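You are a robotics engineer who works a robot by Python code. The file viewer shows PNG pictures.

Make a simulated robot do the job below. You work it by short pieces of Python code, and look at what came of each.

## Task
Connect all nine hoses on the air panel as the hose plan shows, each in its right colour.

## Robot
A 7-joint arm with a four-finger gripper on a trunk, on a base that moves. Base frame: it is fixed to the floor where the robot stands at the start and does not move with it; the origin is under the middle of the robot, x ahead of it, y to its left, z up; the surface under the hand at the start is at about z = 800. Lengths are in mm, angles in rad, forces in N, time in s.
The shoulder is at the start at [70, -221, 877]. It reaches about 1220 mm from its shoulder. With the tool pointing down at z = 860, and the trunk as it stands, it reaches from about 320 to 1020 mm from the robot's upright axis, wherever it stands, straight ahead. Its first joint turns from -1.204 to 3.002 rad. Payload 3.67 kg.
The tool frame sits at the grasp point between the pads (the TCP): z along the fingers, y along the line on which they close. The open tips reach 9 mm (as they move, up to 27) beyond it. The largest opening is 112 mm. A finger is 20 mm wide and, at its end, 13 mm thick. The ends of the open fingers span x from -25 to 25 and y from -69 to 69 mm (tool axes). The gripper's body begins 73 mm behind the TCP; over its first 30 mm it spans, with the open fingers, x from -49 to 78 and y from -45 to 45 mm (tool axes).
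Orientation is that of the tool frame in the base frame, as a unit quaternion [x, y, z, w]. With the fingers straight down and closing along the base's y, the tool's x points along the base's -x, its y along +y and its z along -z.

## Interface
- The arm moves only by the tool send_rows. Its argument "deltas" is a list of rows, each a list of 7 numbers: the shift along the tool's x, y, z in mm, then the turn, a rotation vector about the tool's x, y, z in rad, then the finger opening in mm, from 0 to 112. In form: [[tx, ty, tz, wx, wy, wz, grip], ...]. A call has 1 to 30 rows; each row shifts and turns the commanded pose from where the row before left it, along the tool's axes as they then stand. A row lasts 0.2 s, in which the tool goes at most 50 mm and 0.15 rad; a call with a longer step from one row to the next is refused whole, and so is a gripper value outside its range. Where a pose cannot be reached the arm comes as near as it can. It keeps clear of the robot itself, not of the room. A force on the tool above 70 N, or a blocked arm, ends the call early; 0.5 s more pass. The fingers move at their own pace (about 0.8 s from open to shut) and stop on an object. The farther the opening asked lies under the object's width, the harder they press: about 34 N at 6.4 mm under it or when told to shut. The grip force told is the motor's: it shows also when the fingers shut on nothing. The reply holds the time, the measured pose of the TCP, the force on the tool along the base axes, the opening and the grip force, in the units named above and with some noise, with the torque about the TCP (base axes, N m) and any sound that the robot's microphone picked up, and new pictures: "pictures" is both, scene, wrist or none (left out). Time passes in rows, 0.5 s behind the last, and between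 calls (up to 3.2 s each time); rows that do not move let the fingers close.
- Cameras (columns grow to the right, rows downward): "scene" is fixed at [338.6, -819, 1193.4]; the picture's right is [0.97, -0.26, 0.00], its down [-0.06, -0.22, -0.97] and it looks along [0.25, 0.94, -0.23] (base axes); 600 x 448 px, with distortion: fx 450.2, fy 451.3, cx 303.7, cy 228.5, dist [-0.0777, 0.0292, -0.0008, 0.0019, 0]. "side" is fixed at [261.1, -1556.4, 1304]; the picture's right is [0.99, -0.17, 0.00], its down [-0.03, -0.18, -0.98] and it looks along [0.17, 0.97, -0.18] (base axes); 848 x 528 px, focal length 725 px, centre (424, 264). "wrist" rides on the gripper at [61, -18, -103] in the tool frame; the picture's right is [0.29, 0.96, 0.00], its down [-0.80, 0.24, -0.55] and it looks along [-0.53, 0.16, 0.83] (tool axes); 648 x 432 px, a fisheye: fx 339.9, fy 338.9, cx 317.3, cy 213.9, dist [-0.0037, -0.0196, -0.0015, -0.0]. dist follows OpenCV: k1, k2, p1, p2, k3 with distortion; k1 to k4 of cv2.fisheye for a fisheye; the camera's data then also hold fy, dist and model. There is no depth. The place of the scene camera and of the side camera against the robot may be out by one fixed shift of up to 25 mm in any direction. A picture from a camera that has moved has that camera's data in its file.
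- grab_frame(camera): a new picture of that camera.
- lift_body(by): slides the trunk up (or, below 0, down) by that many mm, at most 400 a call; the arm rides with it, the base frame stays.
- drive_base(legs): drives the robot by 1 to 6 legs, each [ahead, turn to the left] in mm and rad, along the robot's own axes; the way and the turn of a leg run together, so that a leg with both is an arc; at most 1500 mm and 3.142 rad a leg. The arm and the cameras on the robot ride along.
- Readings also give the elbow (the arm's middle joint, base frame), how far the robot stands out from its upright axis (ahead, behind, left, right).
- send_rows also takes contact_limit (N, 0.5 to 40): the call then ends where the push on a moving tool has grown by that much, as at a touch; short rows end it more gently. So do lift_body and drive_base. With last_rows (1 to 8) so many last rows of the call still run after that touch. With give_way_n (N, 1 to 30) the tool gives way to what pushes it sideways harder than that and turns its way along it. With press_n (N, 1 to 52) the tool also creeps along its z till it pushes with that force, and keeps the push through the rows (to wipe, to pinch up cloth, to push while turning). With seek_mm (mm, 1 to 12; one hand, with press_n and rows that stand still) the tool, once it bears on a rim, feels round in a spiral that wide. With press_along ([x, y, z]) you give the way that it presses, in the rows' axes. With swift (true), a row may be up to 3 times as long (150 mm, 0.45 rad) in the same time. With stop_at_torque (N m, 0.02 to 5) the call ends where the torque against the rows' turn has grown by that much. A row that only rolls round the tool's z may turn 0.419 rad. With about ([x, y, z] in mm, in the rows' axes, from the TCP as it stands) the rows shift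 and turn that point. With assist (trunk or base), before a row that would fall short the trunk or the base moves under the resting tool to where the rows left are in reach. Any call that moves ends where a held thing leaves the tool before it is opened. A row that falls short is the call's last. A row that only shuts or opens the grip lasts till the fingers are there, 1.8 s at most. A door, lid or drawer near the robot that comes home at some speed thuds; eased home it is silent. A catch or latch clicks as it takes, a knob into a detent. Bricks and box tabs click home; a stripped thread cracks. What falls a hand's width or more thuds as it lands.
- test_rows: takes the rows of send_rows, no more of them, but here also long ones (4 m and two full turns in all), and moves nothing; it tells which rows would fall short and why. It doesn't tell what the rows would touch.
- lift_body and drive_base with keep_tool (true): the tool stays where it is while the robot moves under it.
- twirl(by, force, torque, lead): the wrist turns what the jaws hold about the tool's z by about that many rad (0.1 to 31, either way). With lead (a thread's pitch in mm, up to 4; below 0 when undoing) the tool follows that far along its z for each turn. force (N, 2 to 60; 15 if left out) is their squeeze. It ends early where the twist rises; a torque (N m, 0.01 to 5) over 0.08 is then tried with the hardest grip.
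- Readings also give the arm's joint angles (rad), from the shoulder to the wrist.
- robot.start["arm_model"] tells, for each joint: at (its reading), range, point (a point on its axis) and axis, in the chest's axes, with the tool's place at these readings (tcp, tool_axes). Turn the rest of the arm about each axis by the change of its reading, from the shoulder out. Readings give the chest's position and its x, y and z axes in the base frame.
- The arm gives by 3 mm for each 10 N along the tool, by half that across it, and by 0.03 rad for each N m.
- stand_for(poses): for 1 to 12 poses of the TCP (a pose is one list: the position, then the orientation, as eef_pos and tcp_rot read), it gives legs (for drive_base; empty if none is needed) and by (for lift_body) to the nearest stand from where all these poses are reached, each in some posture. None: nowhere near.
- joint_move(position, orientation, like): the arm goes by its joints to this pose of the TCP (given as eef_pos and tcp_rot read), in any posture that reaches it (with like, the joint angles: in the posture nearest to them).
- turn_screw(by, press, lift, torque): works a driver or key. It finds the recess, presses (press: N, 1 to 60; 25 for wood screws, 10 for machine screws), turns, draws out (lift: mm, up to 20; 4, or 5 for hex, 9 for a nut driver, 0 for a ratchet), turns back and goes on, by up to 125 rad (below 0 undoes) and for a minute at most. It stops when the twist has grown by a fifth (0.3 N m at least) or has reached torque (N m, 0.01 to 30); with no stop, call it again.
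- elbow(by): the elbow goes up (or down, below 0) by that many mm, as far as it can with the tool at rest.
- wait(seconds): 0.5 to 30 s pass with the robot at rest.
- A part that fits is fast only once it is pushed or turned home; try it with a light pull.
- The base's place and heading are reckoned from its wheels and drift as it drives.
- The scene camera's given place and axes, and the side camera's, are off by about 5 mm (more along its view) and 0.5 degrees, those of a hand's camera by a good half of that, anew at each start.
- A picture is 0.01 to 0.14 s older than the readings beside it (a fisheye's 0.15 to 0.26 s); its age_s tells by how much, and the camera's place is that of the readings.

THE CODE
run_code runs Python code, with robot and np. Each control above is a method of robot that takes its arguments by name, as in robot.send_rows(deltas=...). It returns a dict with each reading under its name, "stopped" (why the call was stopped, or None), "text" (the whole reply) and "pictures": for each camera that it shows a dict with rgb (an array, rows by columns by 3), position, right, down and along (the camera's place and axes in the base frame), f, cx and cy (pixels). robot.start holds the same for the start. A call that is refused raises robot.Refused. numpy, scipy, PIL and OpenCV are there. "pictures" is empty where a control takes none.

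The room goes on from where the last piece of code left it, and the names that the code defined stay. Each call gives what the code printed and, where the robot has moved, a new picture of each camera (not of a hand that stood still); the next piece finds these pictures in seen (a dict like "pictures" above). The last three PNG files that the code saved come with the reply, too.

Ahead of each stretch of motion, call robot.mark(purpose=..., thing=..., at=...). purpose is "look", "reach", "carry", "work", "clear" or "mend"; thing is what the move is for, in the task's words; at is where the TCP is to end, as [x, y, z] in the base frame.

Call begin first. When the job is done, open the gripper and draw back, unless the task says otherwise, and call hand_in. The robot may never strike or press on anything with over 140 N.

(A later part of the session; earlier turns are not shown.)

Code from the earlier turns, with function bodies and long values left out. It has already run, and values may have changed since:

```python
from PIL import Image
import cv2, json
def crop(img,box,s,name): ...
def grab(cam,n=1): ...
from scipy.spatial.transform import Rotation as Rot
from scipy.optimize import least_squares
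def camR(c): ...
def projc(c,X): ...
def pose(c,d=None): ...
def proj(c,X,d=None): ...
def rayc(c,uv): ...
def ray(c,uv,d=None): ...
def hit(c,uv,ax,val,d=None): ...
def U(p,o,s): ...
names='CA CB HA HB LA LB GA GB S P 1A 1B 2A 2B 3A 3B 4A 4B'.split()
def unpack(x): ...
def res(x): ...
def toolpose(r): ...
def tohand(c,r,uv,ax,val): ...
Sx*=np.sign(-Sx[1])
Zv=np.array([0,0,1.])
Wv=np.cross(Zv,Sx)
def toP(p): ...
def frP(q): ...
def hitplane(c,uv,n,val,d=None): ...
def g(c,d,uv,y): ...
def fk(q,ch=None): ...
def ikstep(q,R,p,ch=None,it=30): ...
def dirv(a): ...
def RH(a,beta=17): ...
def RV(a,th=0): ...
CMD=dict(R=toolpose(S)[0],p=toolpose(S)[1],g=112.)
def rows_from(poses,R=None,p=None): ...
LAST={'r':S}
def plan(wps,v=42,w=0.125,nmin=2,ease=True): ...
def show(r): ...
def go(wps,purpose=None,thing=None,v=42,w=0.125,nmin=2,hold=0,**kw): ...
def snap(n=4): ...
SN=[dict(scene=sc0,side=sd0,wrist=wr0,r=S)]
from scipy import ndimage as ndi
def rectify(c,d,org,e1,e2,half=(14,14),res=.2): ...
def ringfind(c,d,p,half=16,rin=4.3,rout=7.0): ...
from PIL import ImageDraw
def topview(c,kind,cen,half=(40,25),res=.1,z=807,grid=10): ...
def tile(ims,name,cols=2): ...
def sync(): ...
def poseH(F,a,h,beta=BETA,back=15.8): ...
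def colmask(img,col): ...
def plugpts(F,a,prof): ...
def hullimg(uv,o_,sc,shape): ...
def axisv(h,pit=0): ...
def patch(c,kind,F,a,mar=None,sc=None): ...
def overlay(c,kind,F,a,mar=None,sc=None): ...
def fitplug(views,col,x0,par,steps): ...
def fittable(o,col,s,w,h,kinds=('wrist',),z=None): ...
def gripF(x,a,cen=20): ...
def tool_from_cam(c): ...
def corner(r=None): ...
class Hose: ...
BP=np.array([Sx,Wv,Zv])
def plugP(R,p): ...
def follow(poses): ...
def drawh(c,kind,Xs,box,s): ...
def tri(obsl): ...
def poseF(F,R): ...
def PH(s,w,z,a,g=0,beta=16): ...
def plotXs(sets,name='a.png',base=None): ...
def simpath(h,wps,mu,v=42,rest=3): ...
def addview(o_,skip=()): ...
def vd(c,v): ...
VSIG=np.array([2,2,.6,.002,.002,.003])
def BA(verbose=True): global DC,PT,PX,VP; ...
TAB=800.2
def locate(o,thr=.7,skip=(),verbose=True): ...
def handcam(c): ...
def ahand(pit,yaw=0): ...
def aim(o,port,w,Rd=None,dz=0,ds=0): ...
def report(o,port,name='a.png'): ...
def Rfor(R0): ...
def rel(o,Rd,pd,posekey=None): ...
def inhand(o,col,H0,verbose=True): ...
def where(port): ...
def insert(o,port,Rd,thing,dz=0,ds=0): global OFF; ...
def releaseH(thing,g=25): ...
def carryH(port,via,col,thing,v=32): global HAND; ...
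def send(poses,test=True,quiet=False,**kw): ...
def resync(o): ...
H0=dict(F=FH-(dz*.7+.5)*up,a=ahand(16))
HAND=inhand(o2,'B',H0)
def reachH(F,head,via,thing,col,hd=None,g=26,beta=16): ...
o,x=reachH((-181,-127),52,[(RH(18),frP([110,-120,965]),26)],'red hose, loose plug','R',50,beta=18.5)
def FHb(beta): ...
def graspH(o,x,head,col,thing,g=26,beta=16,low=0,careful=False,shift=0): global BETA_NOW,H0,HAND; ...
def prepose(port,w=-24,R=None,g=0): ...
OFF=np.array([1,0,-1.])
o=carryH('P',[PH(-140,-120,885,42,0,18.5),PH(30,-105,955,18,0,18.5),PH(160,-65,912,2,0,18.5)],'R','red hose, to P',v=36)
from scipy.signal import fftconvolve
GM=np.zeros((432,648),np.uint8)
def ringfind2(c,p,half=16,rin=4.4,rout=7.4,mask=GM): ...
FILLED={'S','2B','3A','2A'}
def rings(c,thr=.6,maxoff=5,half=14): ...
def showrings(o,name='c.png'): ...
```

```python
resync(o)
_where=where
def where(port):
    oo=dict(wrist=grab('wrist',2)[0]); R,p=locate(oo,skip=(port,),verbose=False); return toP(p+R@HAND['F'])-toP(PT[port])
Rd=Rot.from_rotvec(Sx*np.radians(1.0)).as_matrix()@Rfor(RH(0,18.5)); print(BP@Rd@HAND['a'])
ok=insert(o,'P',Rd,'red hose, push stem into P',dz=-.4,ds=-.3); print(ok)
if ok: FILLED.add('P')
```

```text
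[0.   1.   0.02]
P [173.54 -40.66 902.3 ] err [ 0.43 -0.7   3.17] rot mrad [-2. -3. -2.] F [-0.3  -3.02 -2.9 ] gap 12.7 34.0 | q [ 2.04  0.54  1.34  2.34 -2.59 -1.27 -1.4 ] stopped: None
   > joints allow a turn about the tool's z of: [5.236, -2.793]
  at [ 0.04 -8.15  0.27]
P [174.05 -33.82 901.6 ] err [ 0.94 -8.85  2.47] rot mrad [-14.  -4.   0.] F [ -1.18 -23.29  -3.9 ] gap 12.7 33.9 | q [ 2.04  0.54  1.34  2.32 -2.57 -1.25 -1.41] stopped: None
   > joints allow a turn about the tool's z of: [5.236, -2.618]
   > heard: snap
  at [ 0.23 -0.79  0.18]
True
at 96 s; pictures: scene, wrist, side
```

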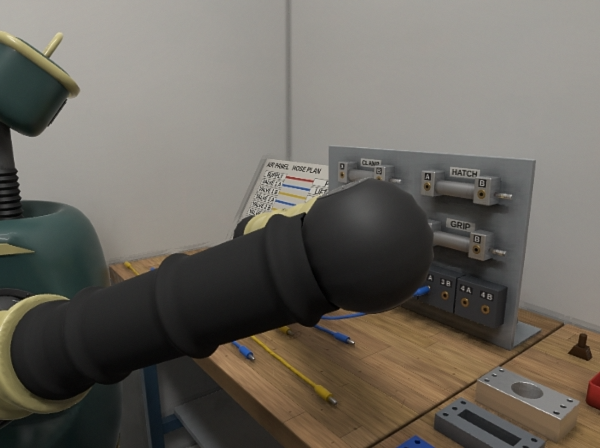

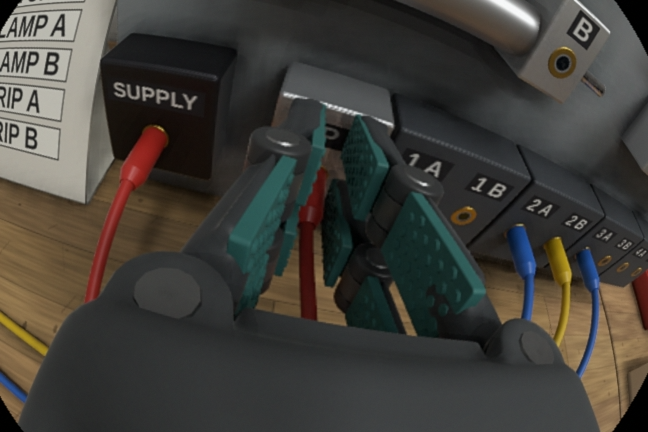

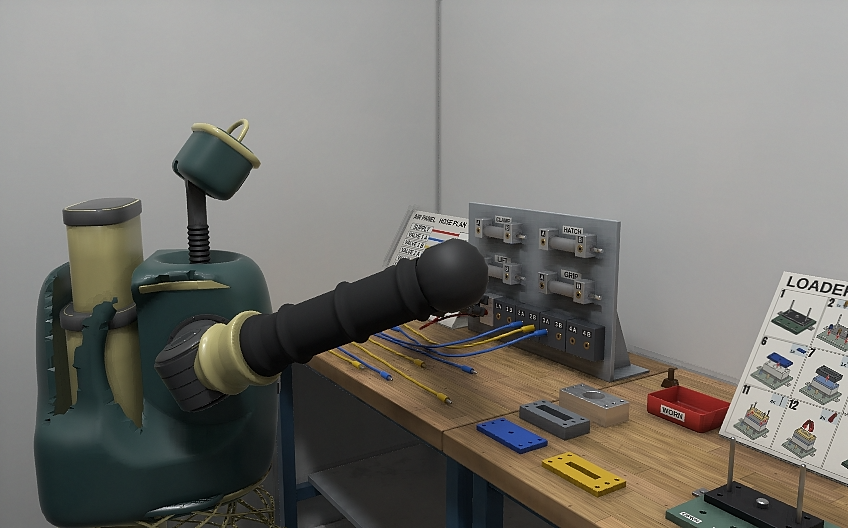

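```python
def elbowpath(poses):
    q=np.array(LAST['r']['joint angles']); E=[]
    Rf,pf,_,_=fk(q); off=pf-CMD['p']
    for R,p,g in poses: q,e=ikstep(q,R,p+off); E.append(toP(fk(q)[2][3]))
    E=np.array(E); print('elbow max w',E[:,1].max().round(),'min z',E[:,2].min().round(),'end',E[-1].round(),'q',q); return E
print(toP(LAST['r']['elbow']))
releaseH('red hose')
Rg,pg=poseH((347,-165),-77,26,16,17); via=[(RH(-30),frP([245,-120,950]),26)]
E=elbowpath(plan(via+[(Rg,pg+Zv*35,26),(Rg,pg,26)]))
if E[:,1].max()<-150 and E[:,2].min()>950:
    o,x=reachH((347,-165),-77,via,'third blue hose, right plug','B',-86); print(toP(LAST['r']['elbow']))
```

```text
[ 612.77 -402.55 1083.1 ]
elbow max w -374.0 min z 1101.0 end [ 442. -374. 1229.] q [ 2.36  0.19  0.96  2.26 -1.69 -2.   -0.46]
P [ 313.87 -171.89  861.4 ] err [1.54 1.11 3.86] rot mrad [ 8. -7.  4.] F [0.58 0.08 0.4 ] gap 24.8 0.1 | q [ 2.57  0.01  0.79  2.26 -1.57 -1.72 -0.43] stopped: None
   > joints allow a turn about the tool's z of: [3.316, -2.443]
plug [ 346.05 -167.59  -85.61]
[ 331.43 -410.66 1299.4 ]
at 101 s; pictures: scene, wrist, side, b.png
```

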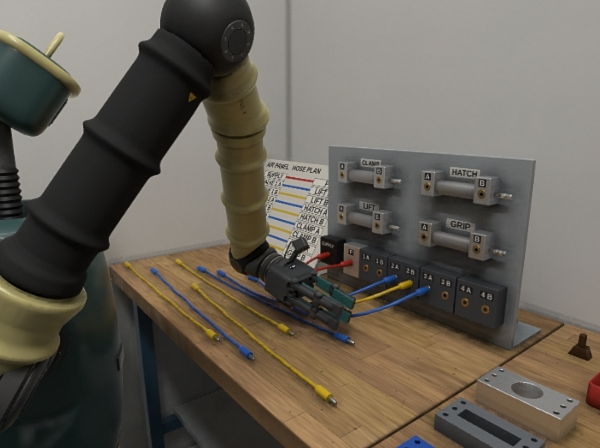

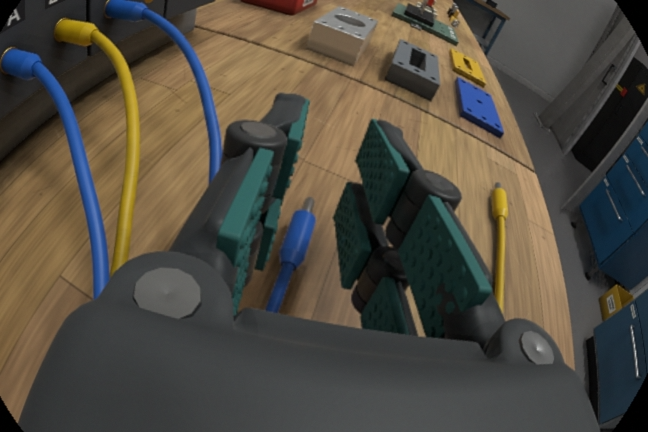

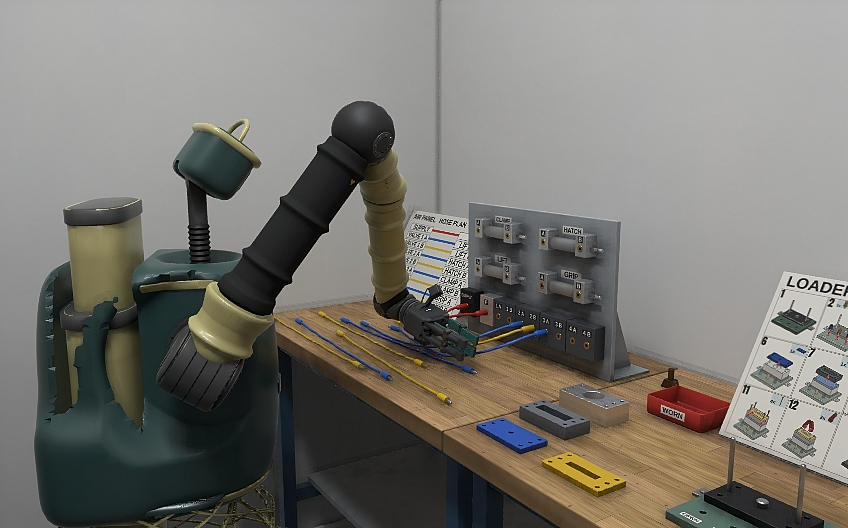

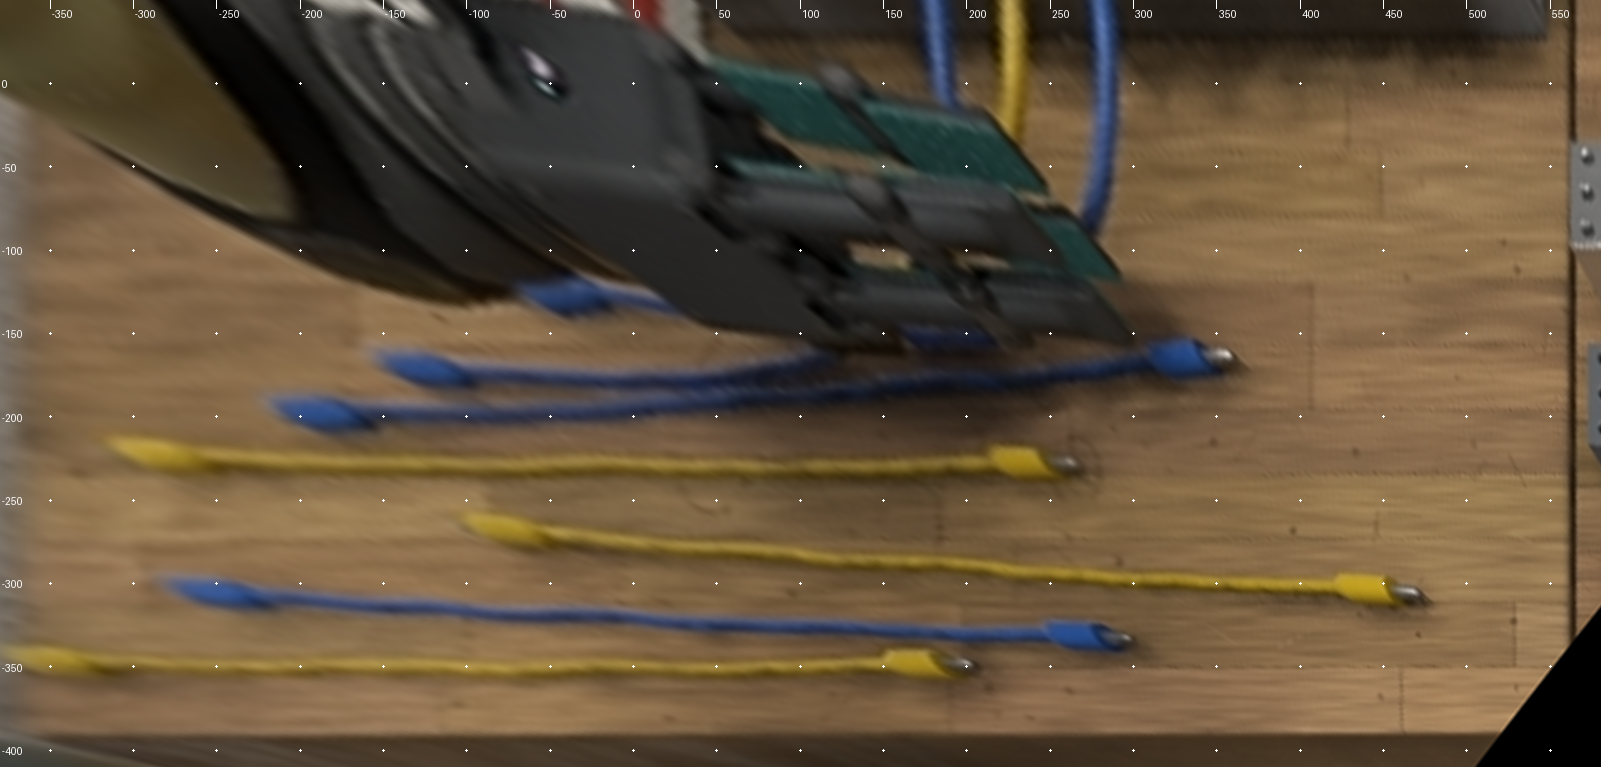

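```python
og=graspH(o,x,-77,'B','third blue hose, right plug',g=24.8,careful=True)
OFF=np.array([0,0,0.])
o=carryH('1A',[PH(290,-130,890,-52)],'B','third blue hose, to valve 1A'); showrings(o,'b.png')
```

```text
delta [ -2.45  -0.79 -27.98]
P [ 310.6  -171.92  832.  ] err [0.72 1.87 2.45] rot mrad [ 6. -9.  2.] F [-0.32  0.02  0.  ] gap 24.8 0.1 | q [ 2.53 -0.02  0.77  2.26 -1.57 -1.7  -0.38] stopped: None
   > joints allow a turn about the tool's z of: [3.316, -2.618]
P [ 310.91 -171.95  831.8 ] err [1.03 1.85 2.25] rot mrad [ 7. -7. -4.] F [-1.05  0.34  0.6 ] gap 13.1 33.6 | q [ 2.53 -0.02  0.77  2.26 -1.57 -1.7  -0.38] stopped: None
   > mean force: [-0.16, -0.05, 0.14]
   > joints allow a turn about the tool's z of: [3.316, -2.618]
dz -0.26
in hand raw axial, yaw 0.25 5.46
P [223.83 -55.78 899.6 ] err [2.64 1.32 0.57] rot mrad [ 3. -6.  1.] F [-0.2  0.3  0.1] gap 13.1 34.4 | q [ 2.55  0.43  0.77  2.39 -2.8  -0.92 -0.87] stopped: None
   > joints allow a turn about the tool's z of: [5.585, -2.269]
locate ['GA', '3B', '4A'] off [ 0.09 -0.22 -1.  ] [-1.5   0.93 -0.53] cost 2.0
in hand raw axial, yaw 1.66 4.65
plug-port [  1.66 -21.73  -0.21] axis deg [-0.07 -0.18]
{'GA': (0.96, [-0.4, 1.6]), '3B': (0.79, [-0.8, 1.8]), '4A': (0.72, [-1.2, 1.8])}
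at 108 s; pictures: scene, wrist, side, c.png, a.png, b.png
```

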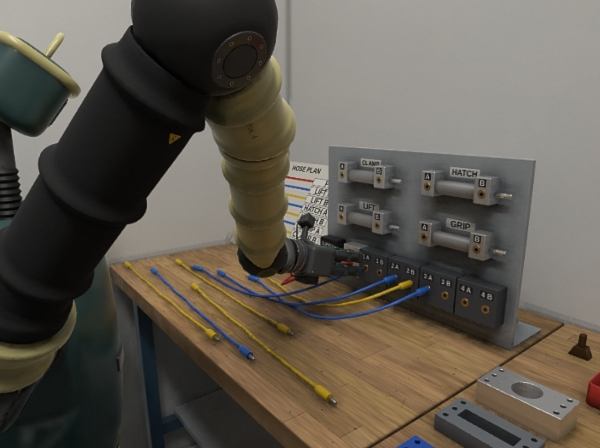

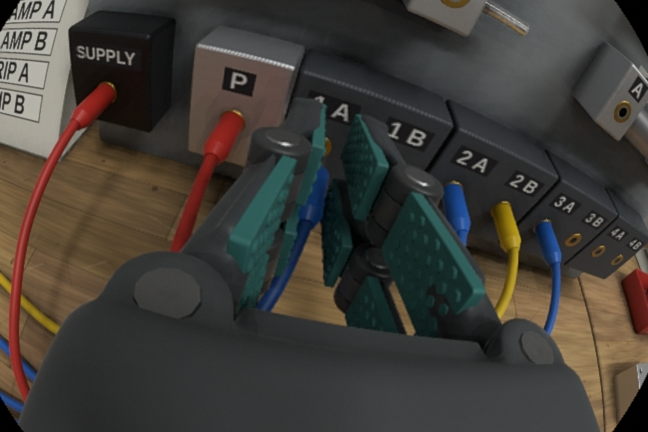

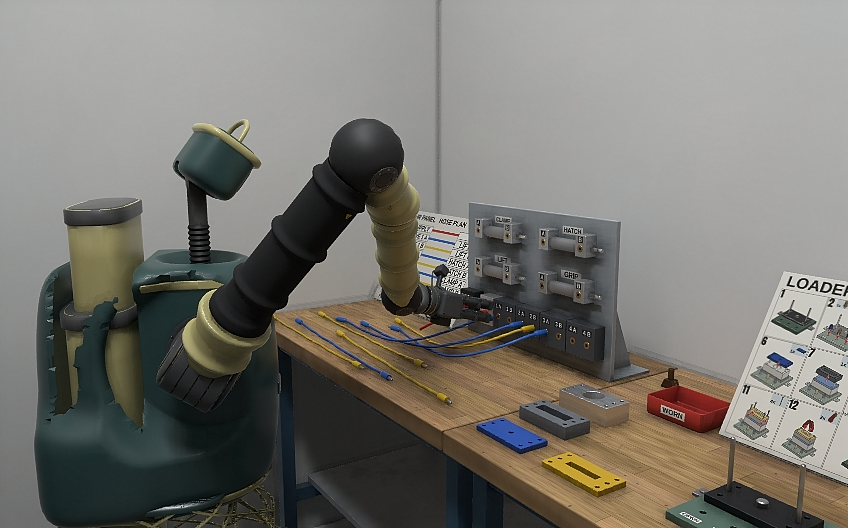

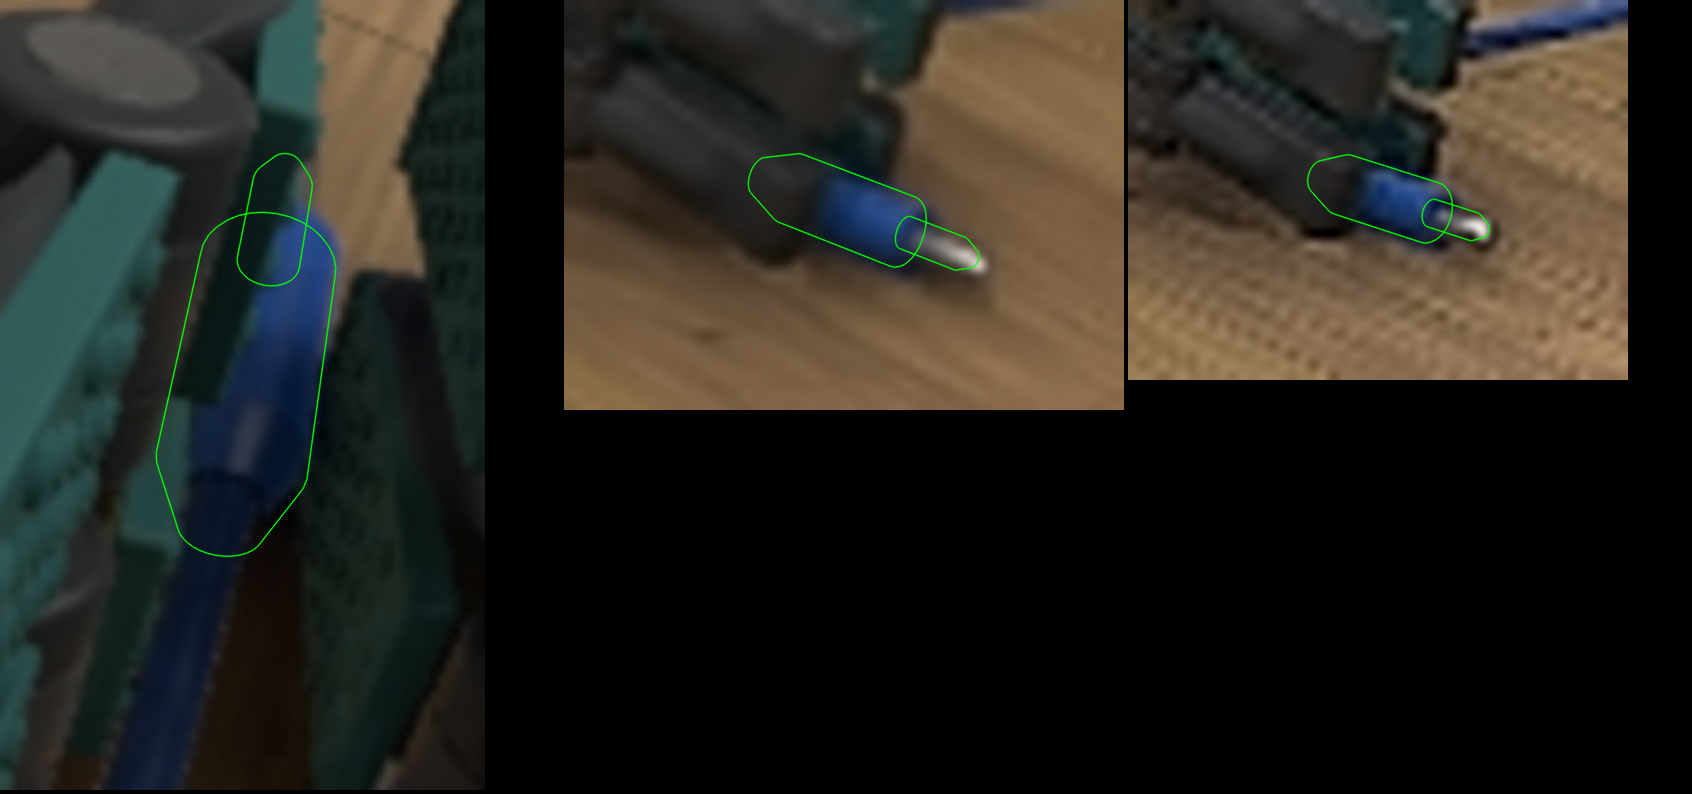

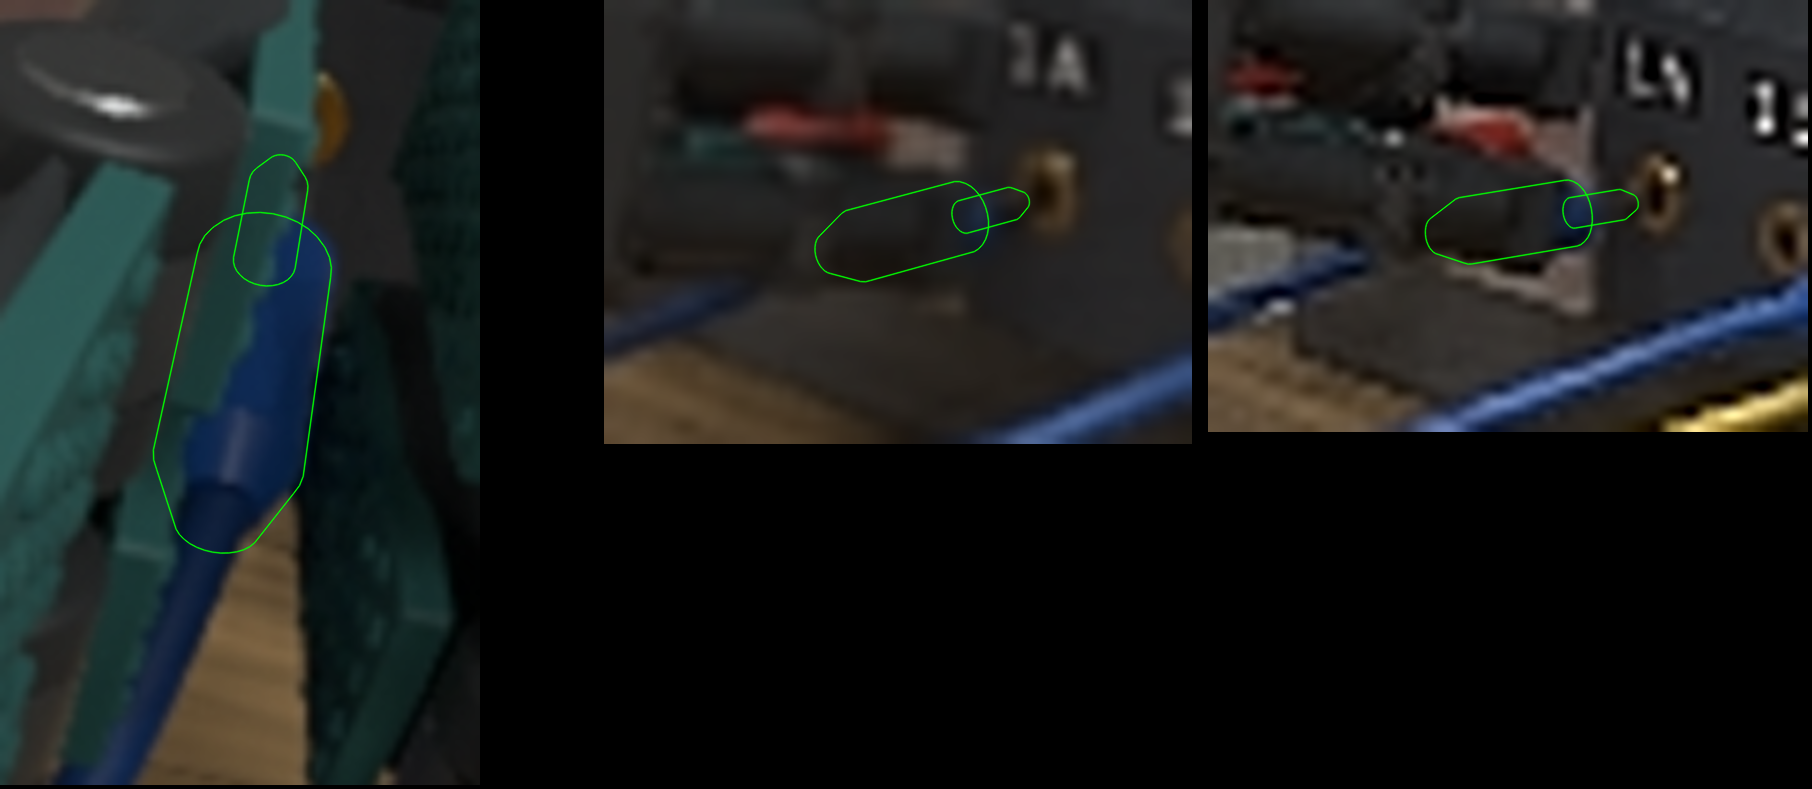

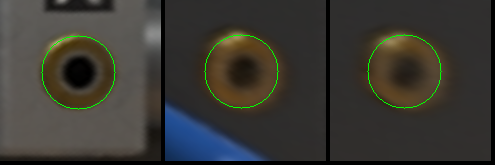

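```python
def labdef(n):
    if n in names[:8]: return PT[n]+Zv*17,(10,9)
    if n=='S': return PT[n]+Zv*22,(24,8)
    return PT[n]+Zv*23,(14,9)
def gmask(o_):
    return GM if o_['r']['finger_gap']<15 else cv2.dilate(GM,np.ones((25,45),np.uint8))
def rectm(c,d,cen,half,mask,res=.25):
    im,A,B=rectify(c,d,cen,Sx,-Zv,half,res); mk=dict(c); mk['rgb']=(1-mask).astype(np.float32)
    M=rectify(mk,d,cen,Sx,-Zv,half,res)[0]>.95
    return im,M,A,B
def buildlabels():
    global LAB
    LAB={}; cand={}
    for o_ in SN:
        c=o_['wrist']
        if 'rg0' not in o_:
            f0=set(FILLED); i=[k for k,s in enumerate(SN) if s is o_][0]
            if i<=9: FILLED.clear()
            o_['rg0']=len(rings(c,.75,6.5,16)); 
            if o_['rg0']>=3: v0=o_.get('v'); locate(o_,.75,verbose=False); o_['vl']=o_['v']
            FILLED.update(f0)
        if 'vl' not in o_: continue
        d=DC['wrist']+vd(c,o_['vl']); t=pose(c,d)[1]
        for n in names:
            cen,half=labdef(n); v=cen-t; dist=np.linalg.norm(v); q=(v@Wv)/dist/dist*100
            if (v@Wv)/dist<.35 or dist>300 or v@camR(c)[:,2]<10: continue
            im,M,A,B=rectm(c,d,cen,half,gmask(o_))
            if M.mean()>.995: cand.setdefault(n[1] if n in names[:8] else n,[]).append((q,im))
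    T=[]
    for n,l in cand.items():
        l.sort(key=lambda a:-a[0]); l=[a for a in l[:3] if a[0]>.7*l[0][0]]; LAB[n]=np.mean([a[1].astype(np.float32).mean(2) for a in l],0)
        I=Image.fromarray(LAB[n].astype(np.uint8)).convert('RGB'); ImageDraw.Draw(I).text((0,0),f'{n} {l[0][0]:.2f}',fill='lime'); T.append(I)
    return T
tile(buildlabels(),'a.png',6)
def labels(c,mask=GM,thr=.8,S_=6.5):
    out={}; t=pose(c,DC['wrist'])[1]
    for n in names:
        key=n[1] if n in names[:8] else n
        if key not in LAB: continue
        cen,half=labdef(n); v=cen-t; dist=np.linalg.norm(v)
        if (v@Wv)/dist<.28 or dist>330 or v@camR(c)[:,2]<10: continue
        im,M,A,B=rectm(c,DC['wrist'],cen,(half[0]+S_,half[1]+S_),mask); f=im.astype(float); sat=(f.max(2)-f.min(2))/(f.max(2)+10)
        M=(M&~ndi.binary_dilation(sat>.55,iterations=4)).astype(float); I=f.mean(2); T=LAB[key][::-1,::-1].astype(float); Wt=np.ones_like(T)
        cv=lambda a,b:fftconvolve(a,b,'valid')
        nn=cv(M,Wt)+1e-6; sI=cv(M*I,Wt); sT=cv(M,T)
        m=(cv(M*I,T)-sI*sT/nn)/np.sqrt(np.maximum((cv(M*I*I,Wt)-sI**2/nn)*(cv(M,T*T)-sT**2/nn),1e-3)); m[nn/Wt.sum()<.55]=0
        j,i=np.unravel_index(m.argmax(),m.shape); a=i*.25-S_; b=j*.25-S_
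        if m.max()>thr and max(abs(a),abs(b))<S_-.3: out[n]=(proj(c,cen+a*Sx-b*Zv,DC['wrist'])[0],float(m.max()),(a,-b),cen,dist)
    return out
def locate(o,thr=.7,skip=(),verbose=True):
    c=o['wrist']; rg={n:v for n,v in rings(c,thr,6.5,16).items() if n not in skip}; lb=labels(c) if 'LAB' in globals() else {}
    X=np.array([PT[n] for n in rg]+[v[3] for v in lb.values()]); L=list(rg.values())+list(lb.values())
    uv=np.array([v[0] for v in L]); sg=np.array([max(.35,.25*340/v[4]) for v in rg.values()]+[max(.5,.35*340/v[4]) for v in lb.values()])
    def res(v):
        r=[v/VSIG]
        if L: r.append(((proj(c,X,DC['wrist']+vd(c,v))-uv)/sg[:,None]).ravel())
        return np.concatenate(r)
    sol=least_squares(res,np.zeros(6),loss='soft_l1',f_scale=2,x_scale=VSIG); v=sol.x
    R,p=tool_from_cam(c); Q=Rot.from_rotvec(BP.T@v[3:]).as_matrix(); t=np.array(c['position'])
    if verbose: print('locate rings',list(rg),'labels',list(lb),'off',v[:3],v[3:]*1000,'cost',round(sol.cost,1))
    o['v']=v; o['pose']=(Q@R,t+BP.T@v[:3]+Q@(p-t)); return o['pose']
print({n:(round(v[1],2),v[2]) for n,v in labels(o['wrist']).items()})
locate(o); report(o,'1A','b.png')
```

```text
{'GA': (0.97, (np.float64(-0.25), np.float64(1.5))), 'S': (0.98, (np.float64(1.0), np.float64(1.75))), 'P': (0.98, (np.float64(0.25), np.float64(1.75))), '1A': (0.85, (np.float64(0.0), np.float64(2.5))), '1B': (0.99, (np.float64(-0.25), np.float64(1.75))), '2A': (0.99, (np.float64(-0.25), np.float64(1.75))), '2B': (0.97, (np.float64(-0.25), np.float64(1.75))), '3A': (0.98, (np.float64(-0.5), np.float64(1.5))), '3B': (0.95, (np.float64(-0.5), np.float64(1.5))), '4A': (0.92, (np.float64(-0.5), np.float64(1.5)))}
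locate rings ['GA', '3B', '4A'] labels ['GA', 'S', 'P', '1A', '1B', '2A', '2B', '3A', '3B', '4A'] off [ 0.04 -0.66 -1.1 ] [-1.65  0.17  1.2 ] cost 4.5
plug-port [  1.49 -22.16  -0.32] axis deg [-0.17 -0.19]
at 108 s; pictures: a.png, b.png
```

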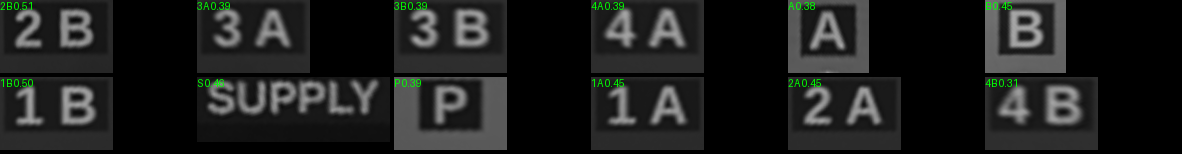

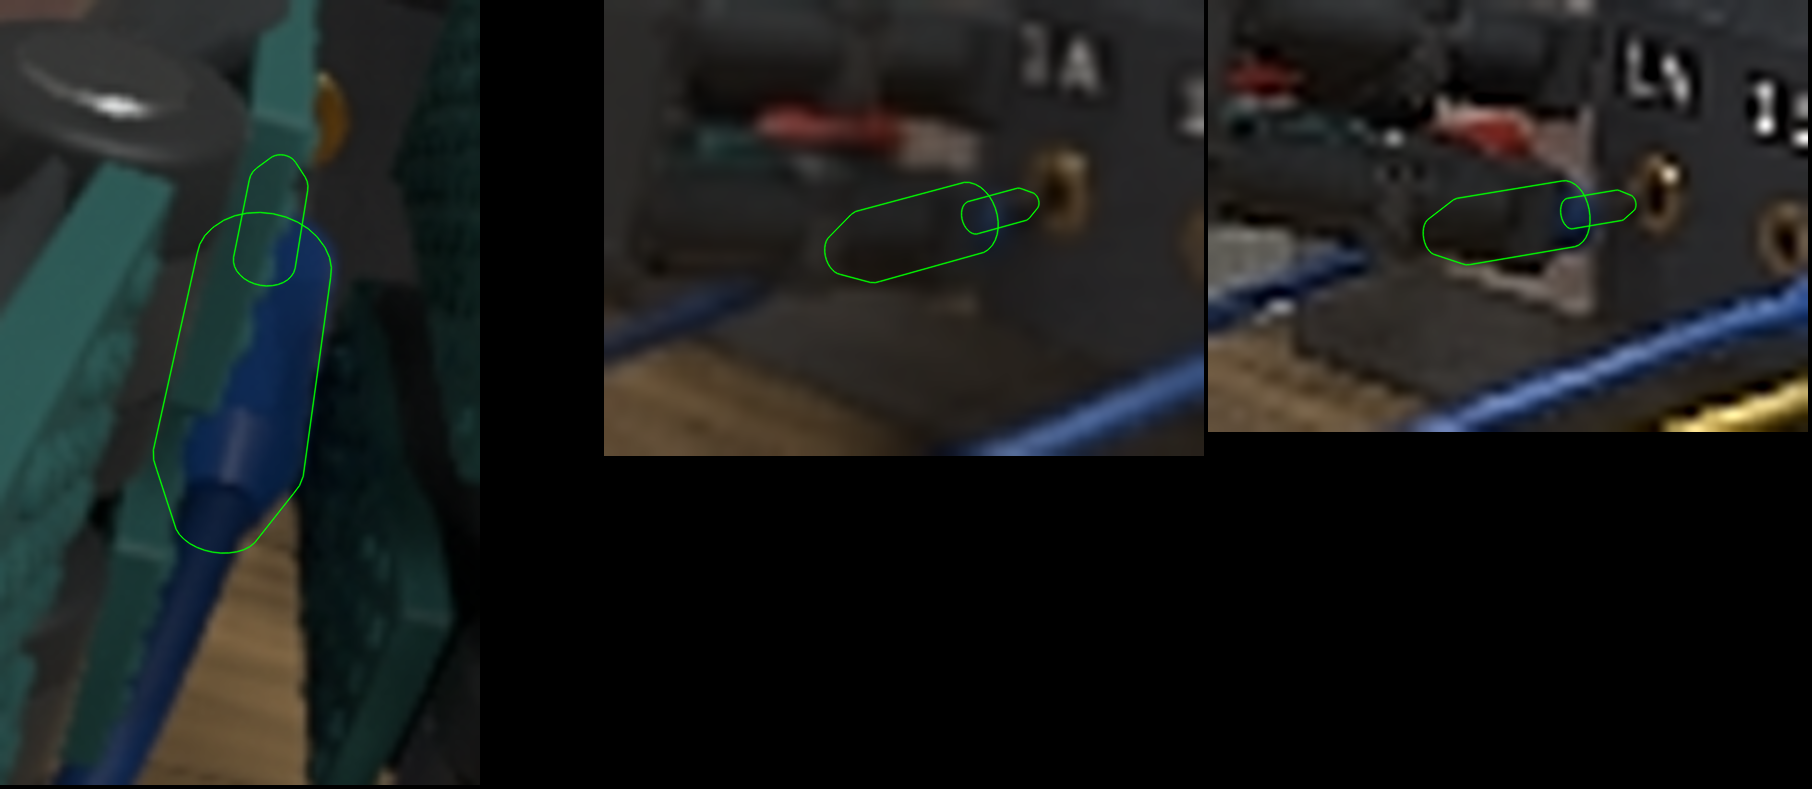

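```python
resync(o)
ok=insert(o,'1A',Rfor(RH(0)),'third blue hose, push stem into valve 1A',dz=-.5); print(ok)
if ok:
    FILLED.add('1A'); releaseH('third blue hose')
    o,x=reachH((253,-230),-86,[],'second yellow hose, right plug','Y',-89); print(toP(LAST['r']['elbow']))
```

```text
P [221.39 -42.8  900.7 ] err [ 0.17 -1.29  2.17] rot mrad [ 6.  1. -5.] F [ 2.43 -2.98  0.2 ] gap 13.1 34.0 | q [ 2.53  0.41  0.78  2.36 -2.8  -0.92 -0.87] stopped: None
   > joints allow a turn about the tool's z of: [5.585, -2.269]
  at [-0.81 -8.2  -0.06]
P [222.91 -34.1  900.5 ] err [ 1.68 -7.59  1.97] rot mrad [-9.  2. -4.] F [  2.16 -19.27   0.3 ] gap 13.1 33.8 | q [ 2.53  0.4   0.77  2.34 -2.78 -0.89 -0.87] stopped: None
   > joints allow a turn about the tool's z of: [5.585, -2.269]
   > heard: snap
  at [-0.   -0.41 -0.1 ]
True
P [ 216.68 -233.14  859.6 ] err [-0.83 -0.65  2.06] rot mrad [-0.  4. -5.] F [ 1.47  0.14 -0.6 ] gap 24.8 0.2 | q [ 2.63 -0.15  0.93  2.23 -1.2  -1.76 -0.31] stopped: None
   > joints allow a turn about the tool's z of: [0.873, -2.793]
plug [ 253.61 -229.11  -90.3 ]
[ 234.72 -410.52 1311.7 ]
at 117 s; pictures: scene, wrist, side, b.png
```

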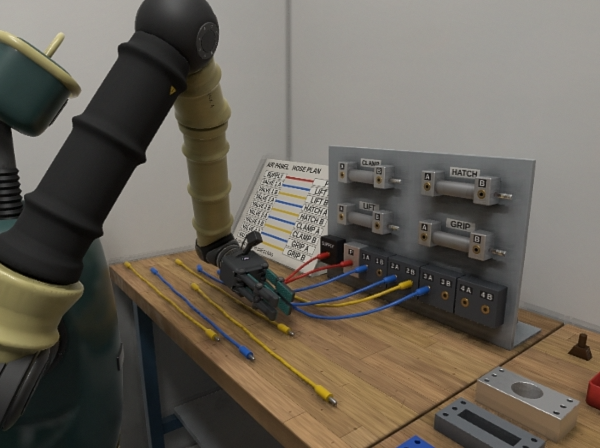

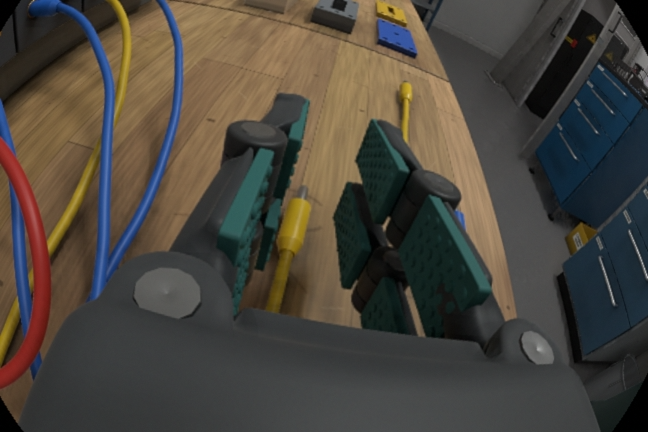

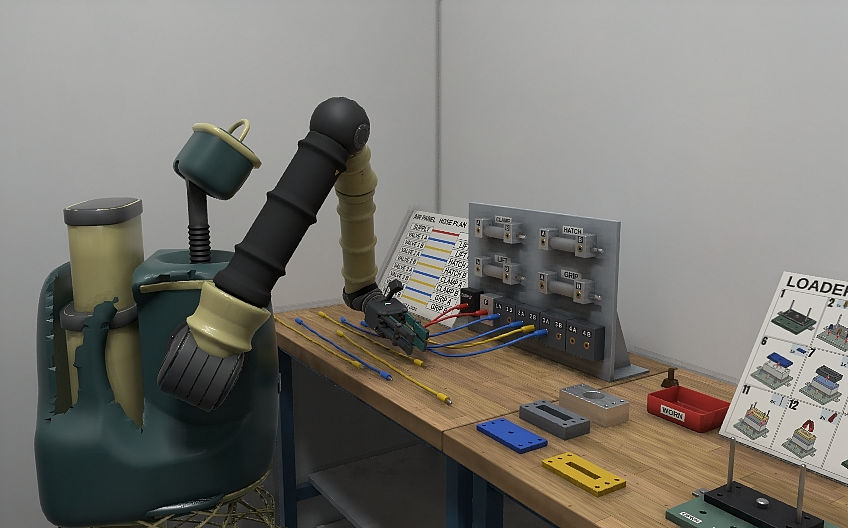

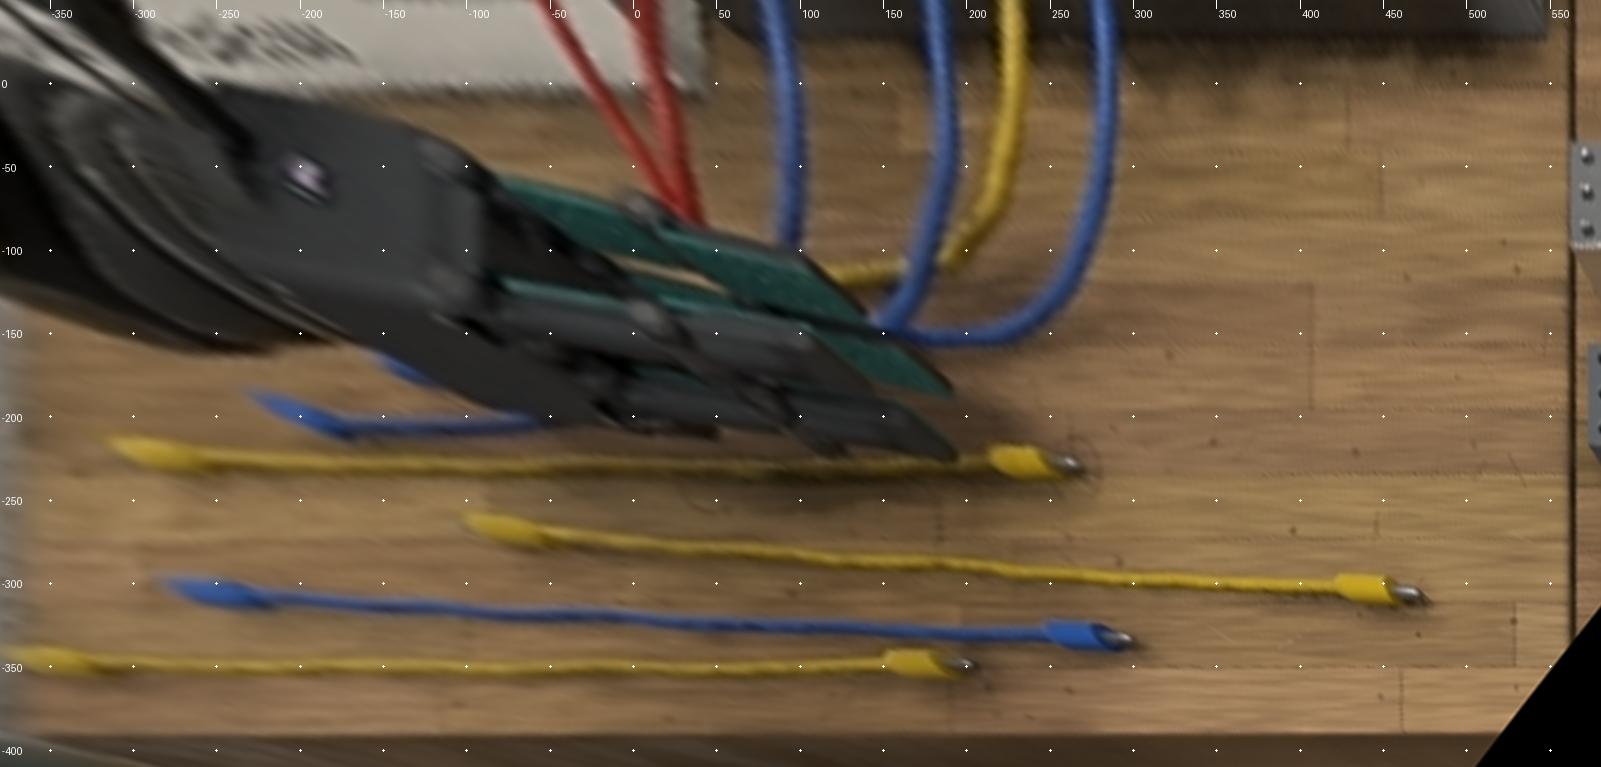

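```python
og=graspH(o,x,-87,'Y','second yellow hose, right plug',g=24.8,careful=False)
OFF=np.array([1,0,0.])
o=carryH('1B',[PH(262,-175,890,-55),PH(262,-75,890,-12)],'Y','second yellow hose, to valve 1B')
```

```text
delta [  3.29   2.7  -27.57]
P [ 219.85 -228.72  832.1 ] err [-0.94  1.06  2.13] rot mrad [ 0. -0. -5.] F [ 0.3  -0.56  0.1 ] gap 13.3 34.1 | q [ 2.59 -0.19  0.89  2.22 -1.21 -1.75 -0.26] stopped: None
   > mean force: [-0.04, 0.25, 0.28]
   > joints allow a turn about the tool's z of: [0.524, -2.793]
dz -0.81
in hand raw axial, yaw -1.44 5.47
P [263.41 -57.45 898.9 ] err [ 3.05 -2.11  0.2 ] rot mrad [ 1. -5. -3.] F [-1.12 -0.07 -0.2 ] gap 13.3 33.9 | q [ 2.53  0.53  0.74  2.39 -2.84 -0.88 -0.94] stopped: None
   > joints allow a turn about the tool's z of: [5.411, -2.094]
locate rings ['GA', '3B', '4A', '4B'] labels ['GA', 'S', 'P', '1A', '1B', '2A', '2B', '3A', '3B', '4A', '4B'] off [-0.77  0.06 -0.16] [-0.77  0.25  0.73] cost 1.3
in hand raw axial, yaw -0.69 3.61
plug-port [  0.56 -25.63  -1.72] axis deg [-1.09 -0.08]
at 123 s; pictures: scene, wrist, side, c.png, a.png
```

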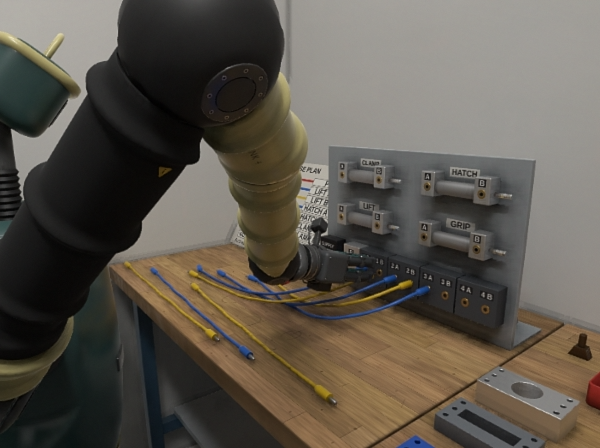

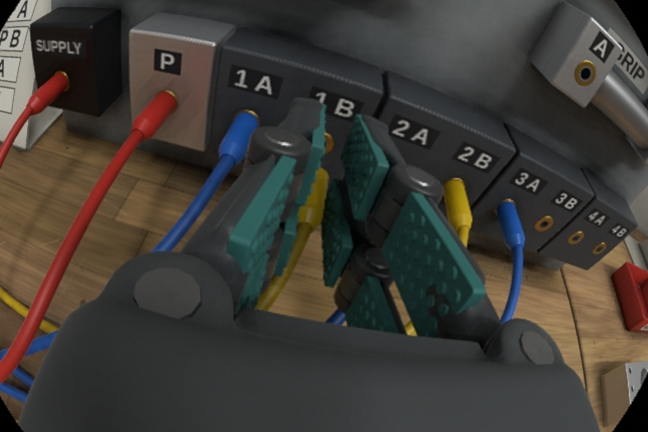

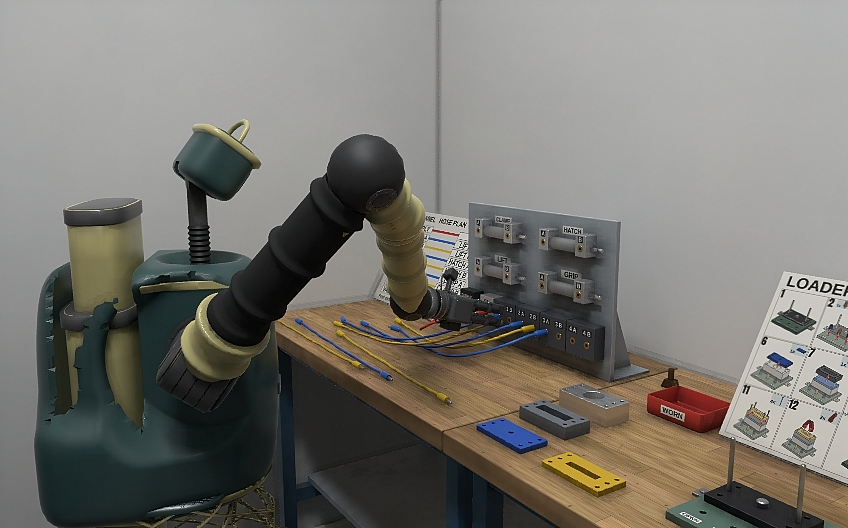

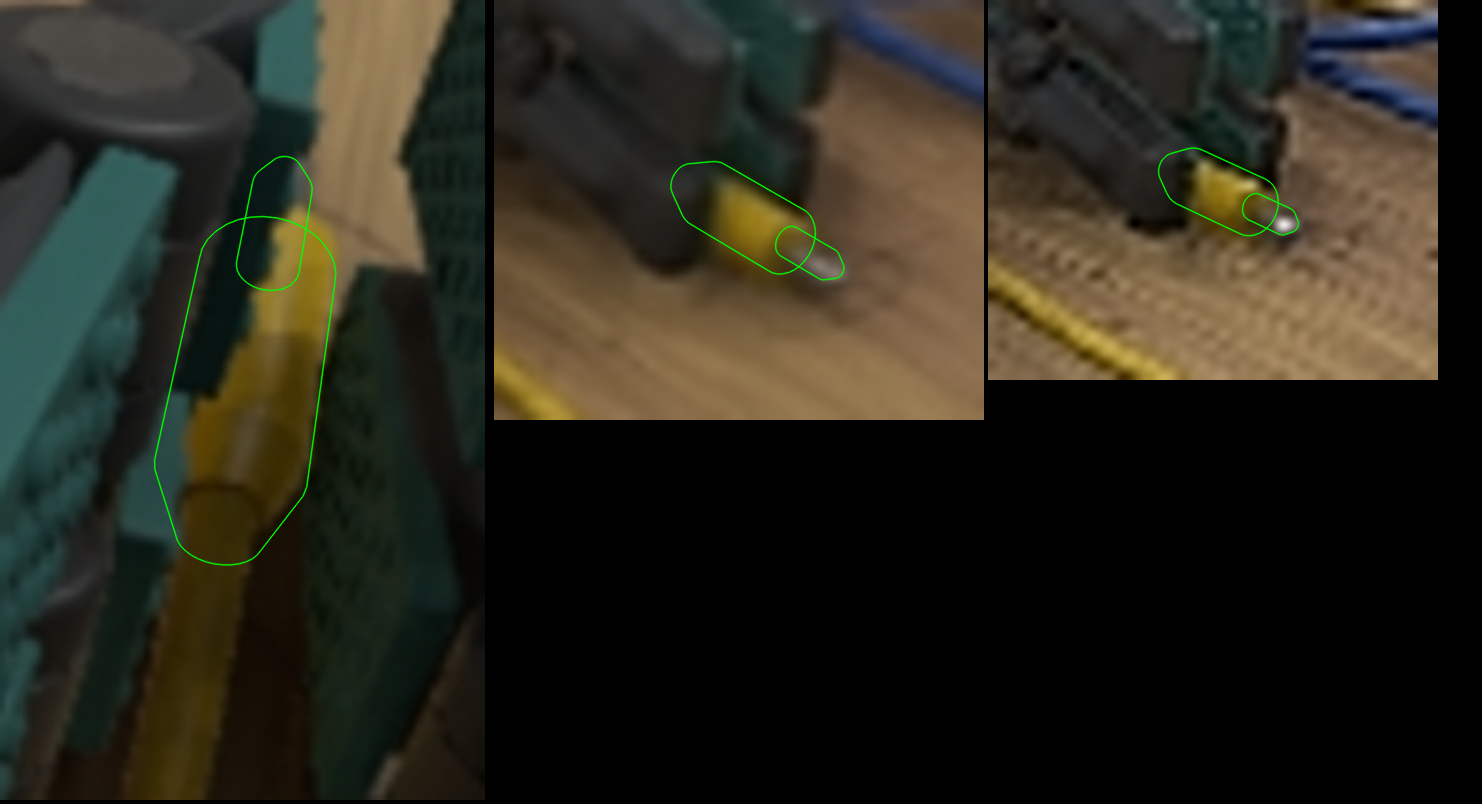

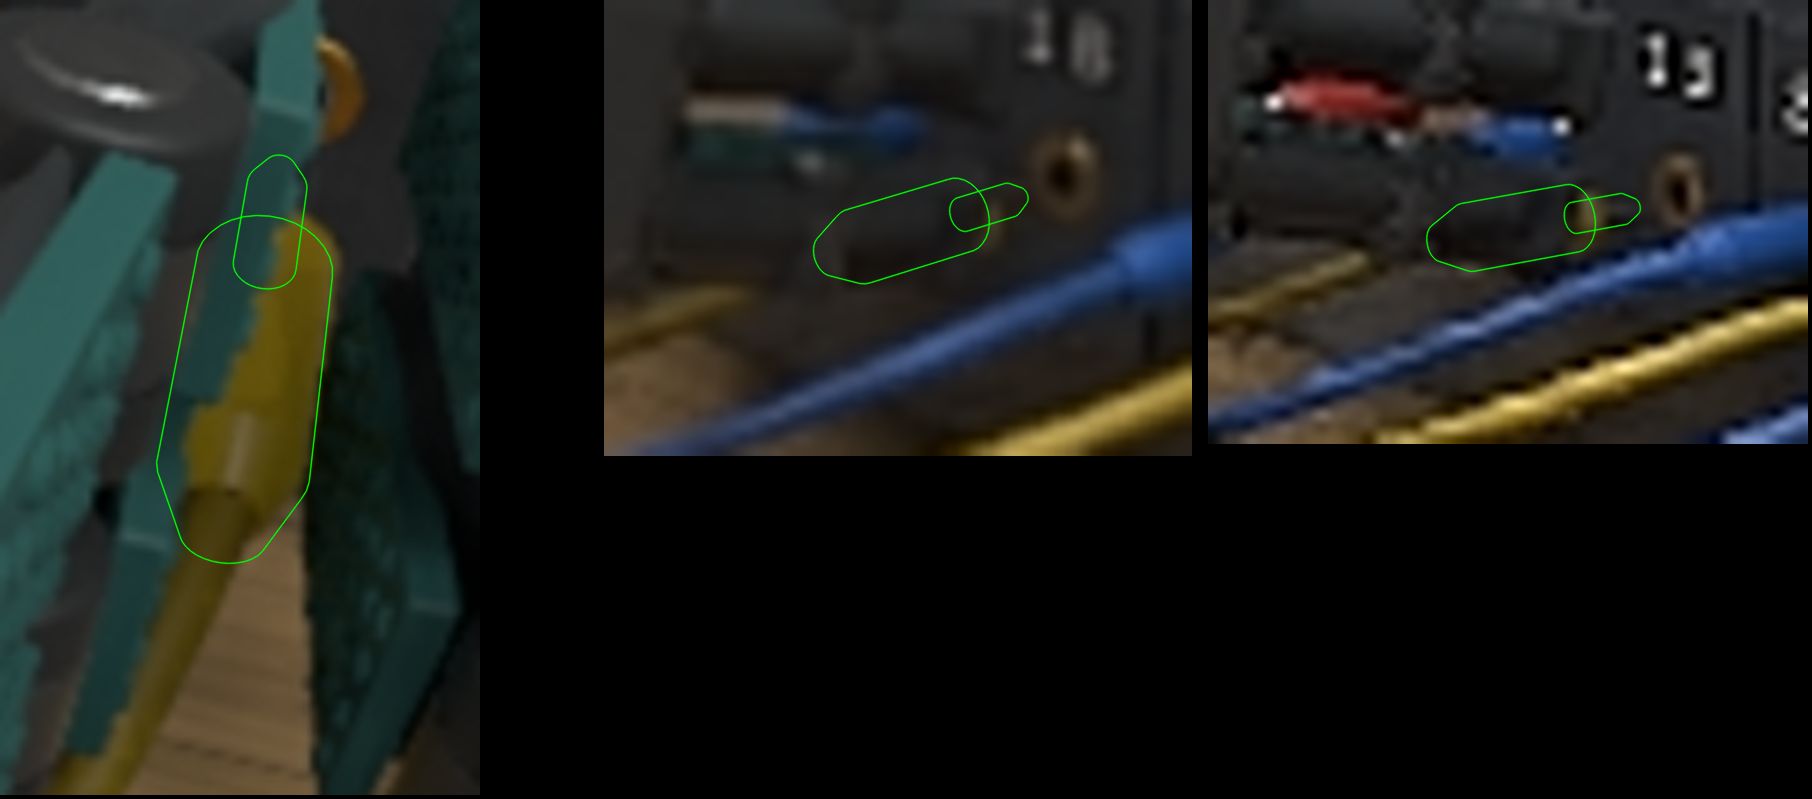

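```python
resync(o)
ok=insert(o,'1B',Rfor(RH(0)),'second yellow hose, push stem into valve 1B',dz=-.2,ds=-.3); print(ok)
if ok:
    FILLED.add('1B'); releaseH('second yellow hose')
    o,x=reachH((458,-306),-90,[(RH(-35),frP([340,-150,945]),26)],'third yellow hose, right plug','Y',-93); print(toP(LAST['r']['elbow']))
```

```text
P [261.18 -40.65 898.8 ] err [ 0.37 -1.56  0.3 ] rot mrad [ 1. -0. -1.] F [-0.71 -2.96 -0.6 ] gap 13.3 33.9 | q [ 2.52  0.5   0.75  2.35 -2.82 -0.88 -0.93] stopped: None
   > joints allow a turn about the tool's z of: [5.411, -2.094]
  at [ -0.63 -10.52   0.2 ]
P [261.36 -32.04 900.7 ] err [ 0.54 -7.94  2.2 ] rot mrad [-11.  -4.  -7.] F [  4.6  -20.41  -2.8 ] gap 13.3 33.9 | q [ 2.52  0.48  0.75  2.33 -2.79 -0.85 -0.94] stopped: None
   > joints allow a turn about the tool's z of: [5.585, -2.094]
   > heard: snap
  at [-0.51 -1.13  0.27]
True
P [ 422.14 -306.49  859.  ] err [-0.28 -0.49  1.46] rot mrad [5. 3. 0.] F [0.46 0.57 0.8 ] gap 24.7 0.0 | q [ 2.65  0.21  0.63  2.49 -1.53 -1.75 -0.3 ] stopped: None
   > joints allow a turn about the tool's z of: [3.316, -2.618]
plug [ 457.07 -305.17  -93.97]
[ 414.52 -486.25 1317.5 ]
at 131 s; pictures: scene, wrist, side, b.png
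```

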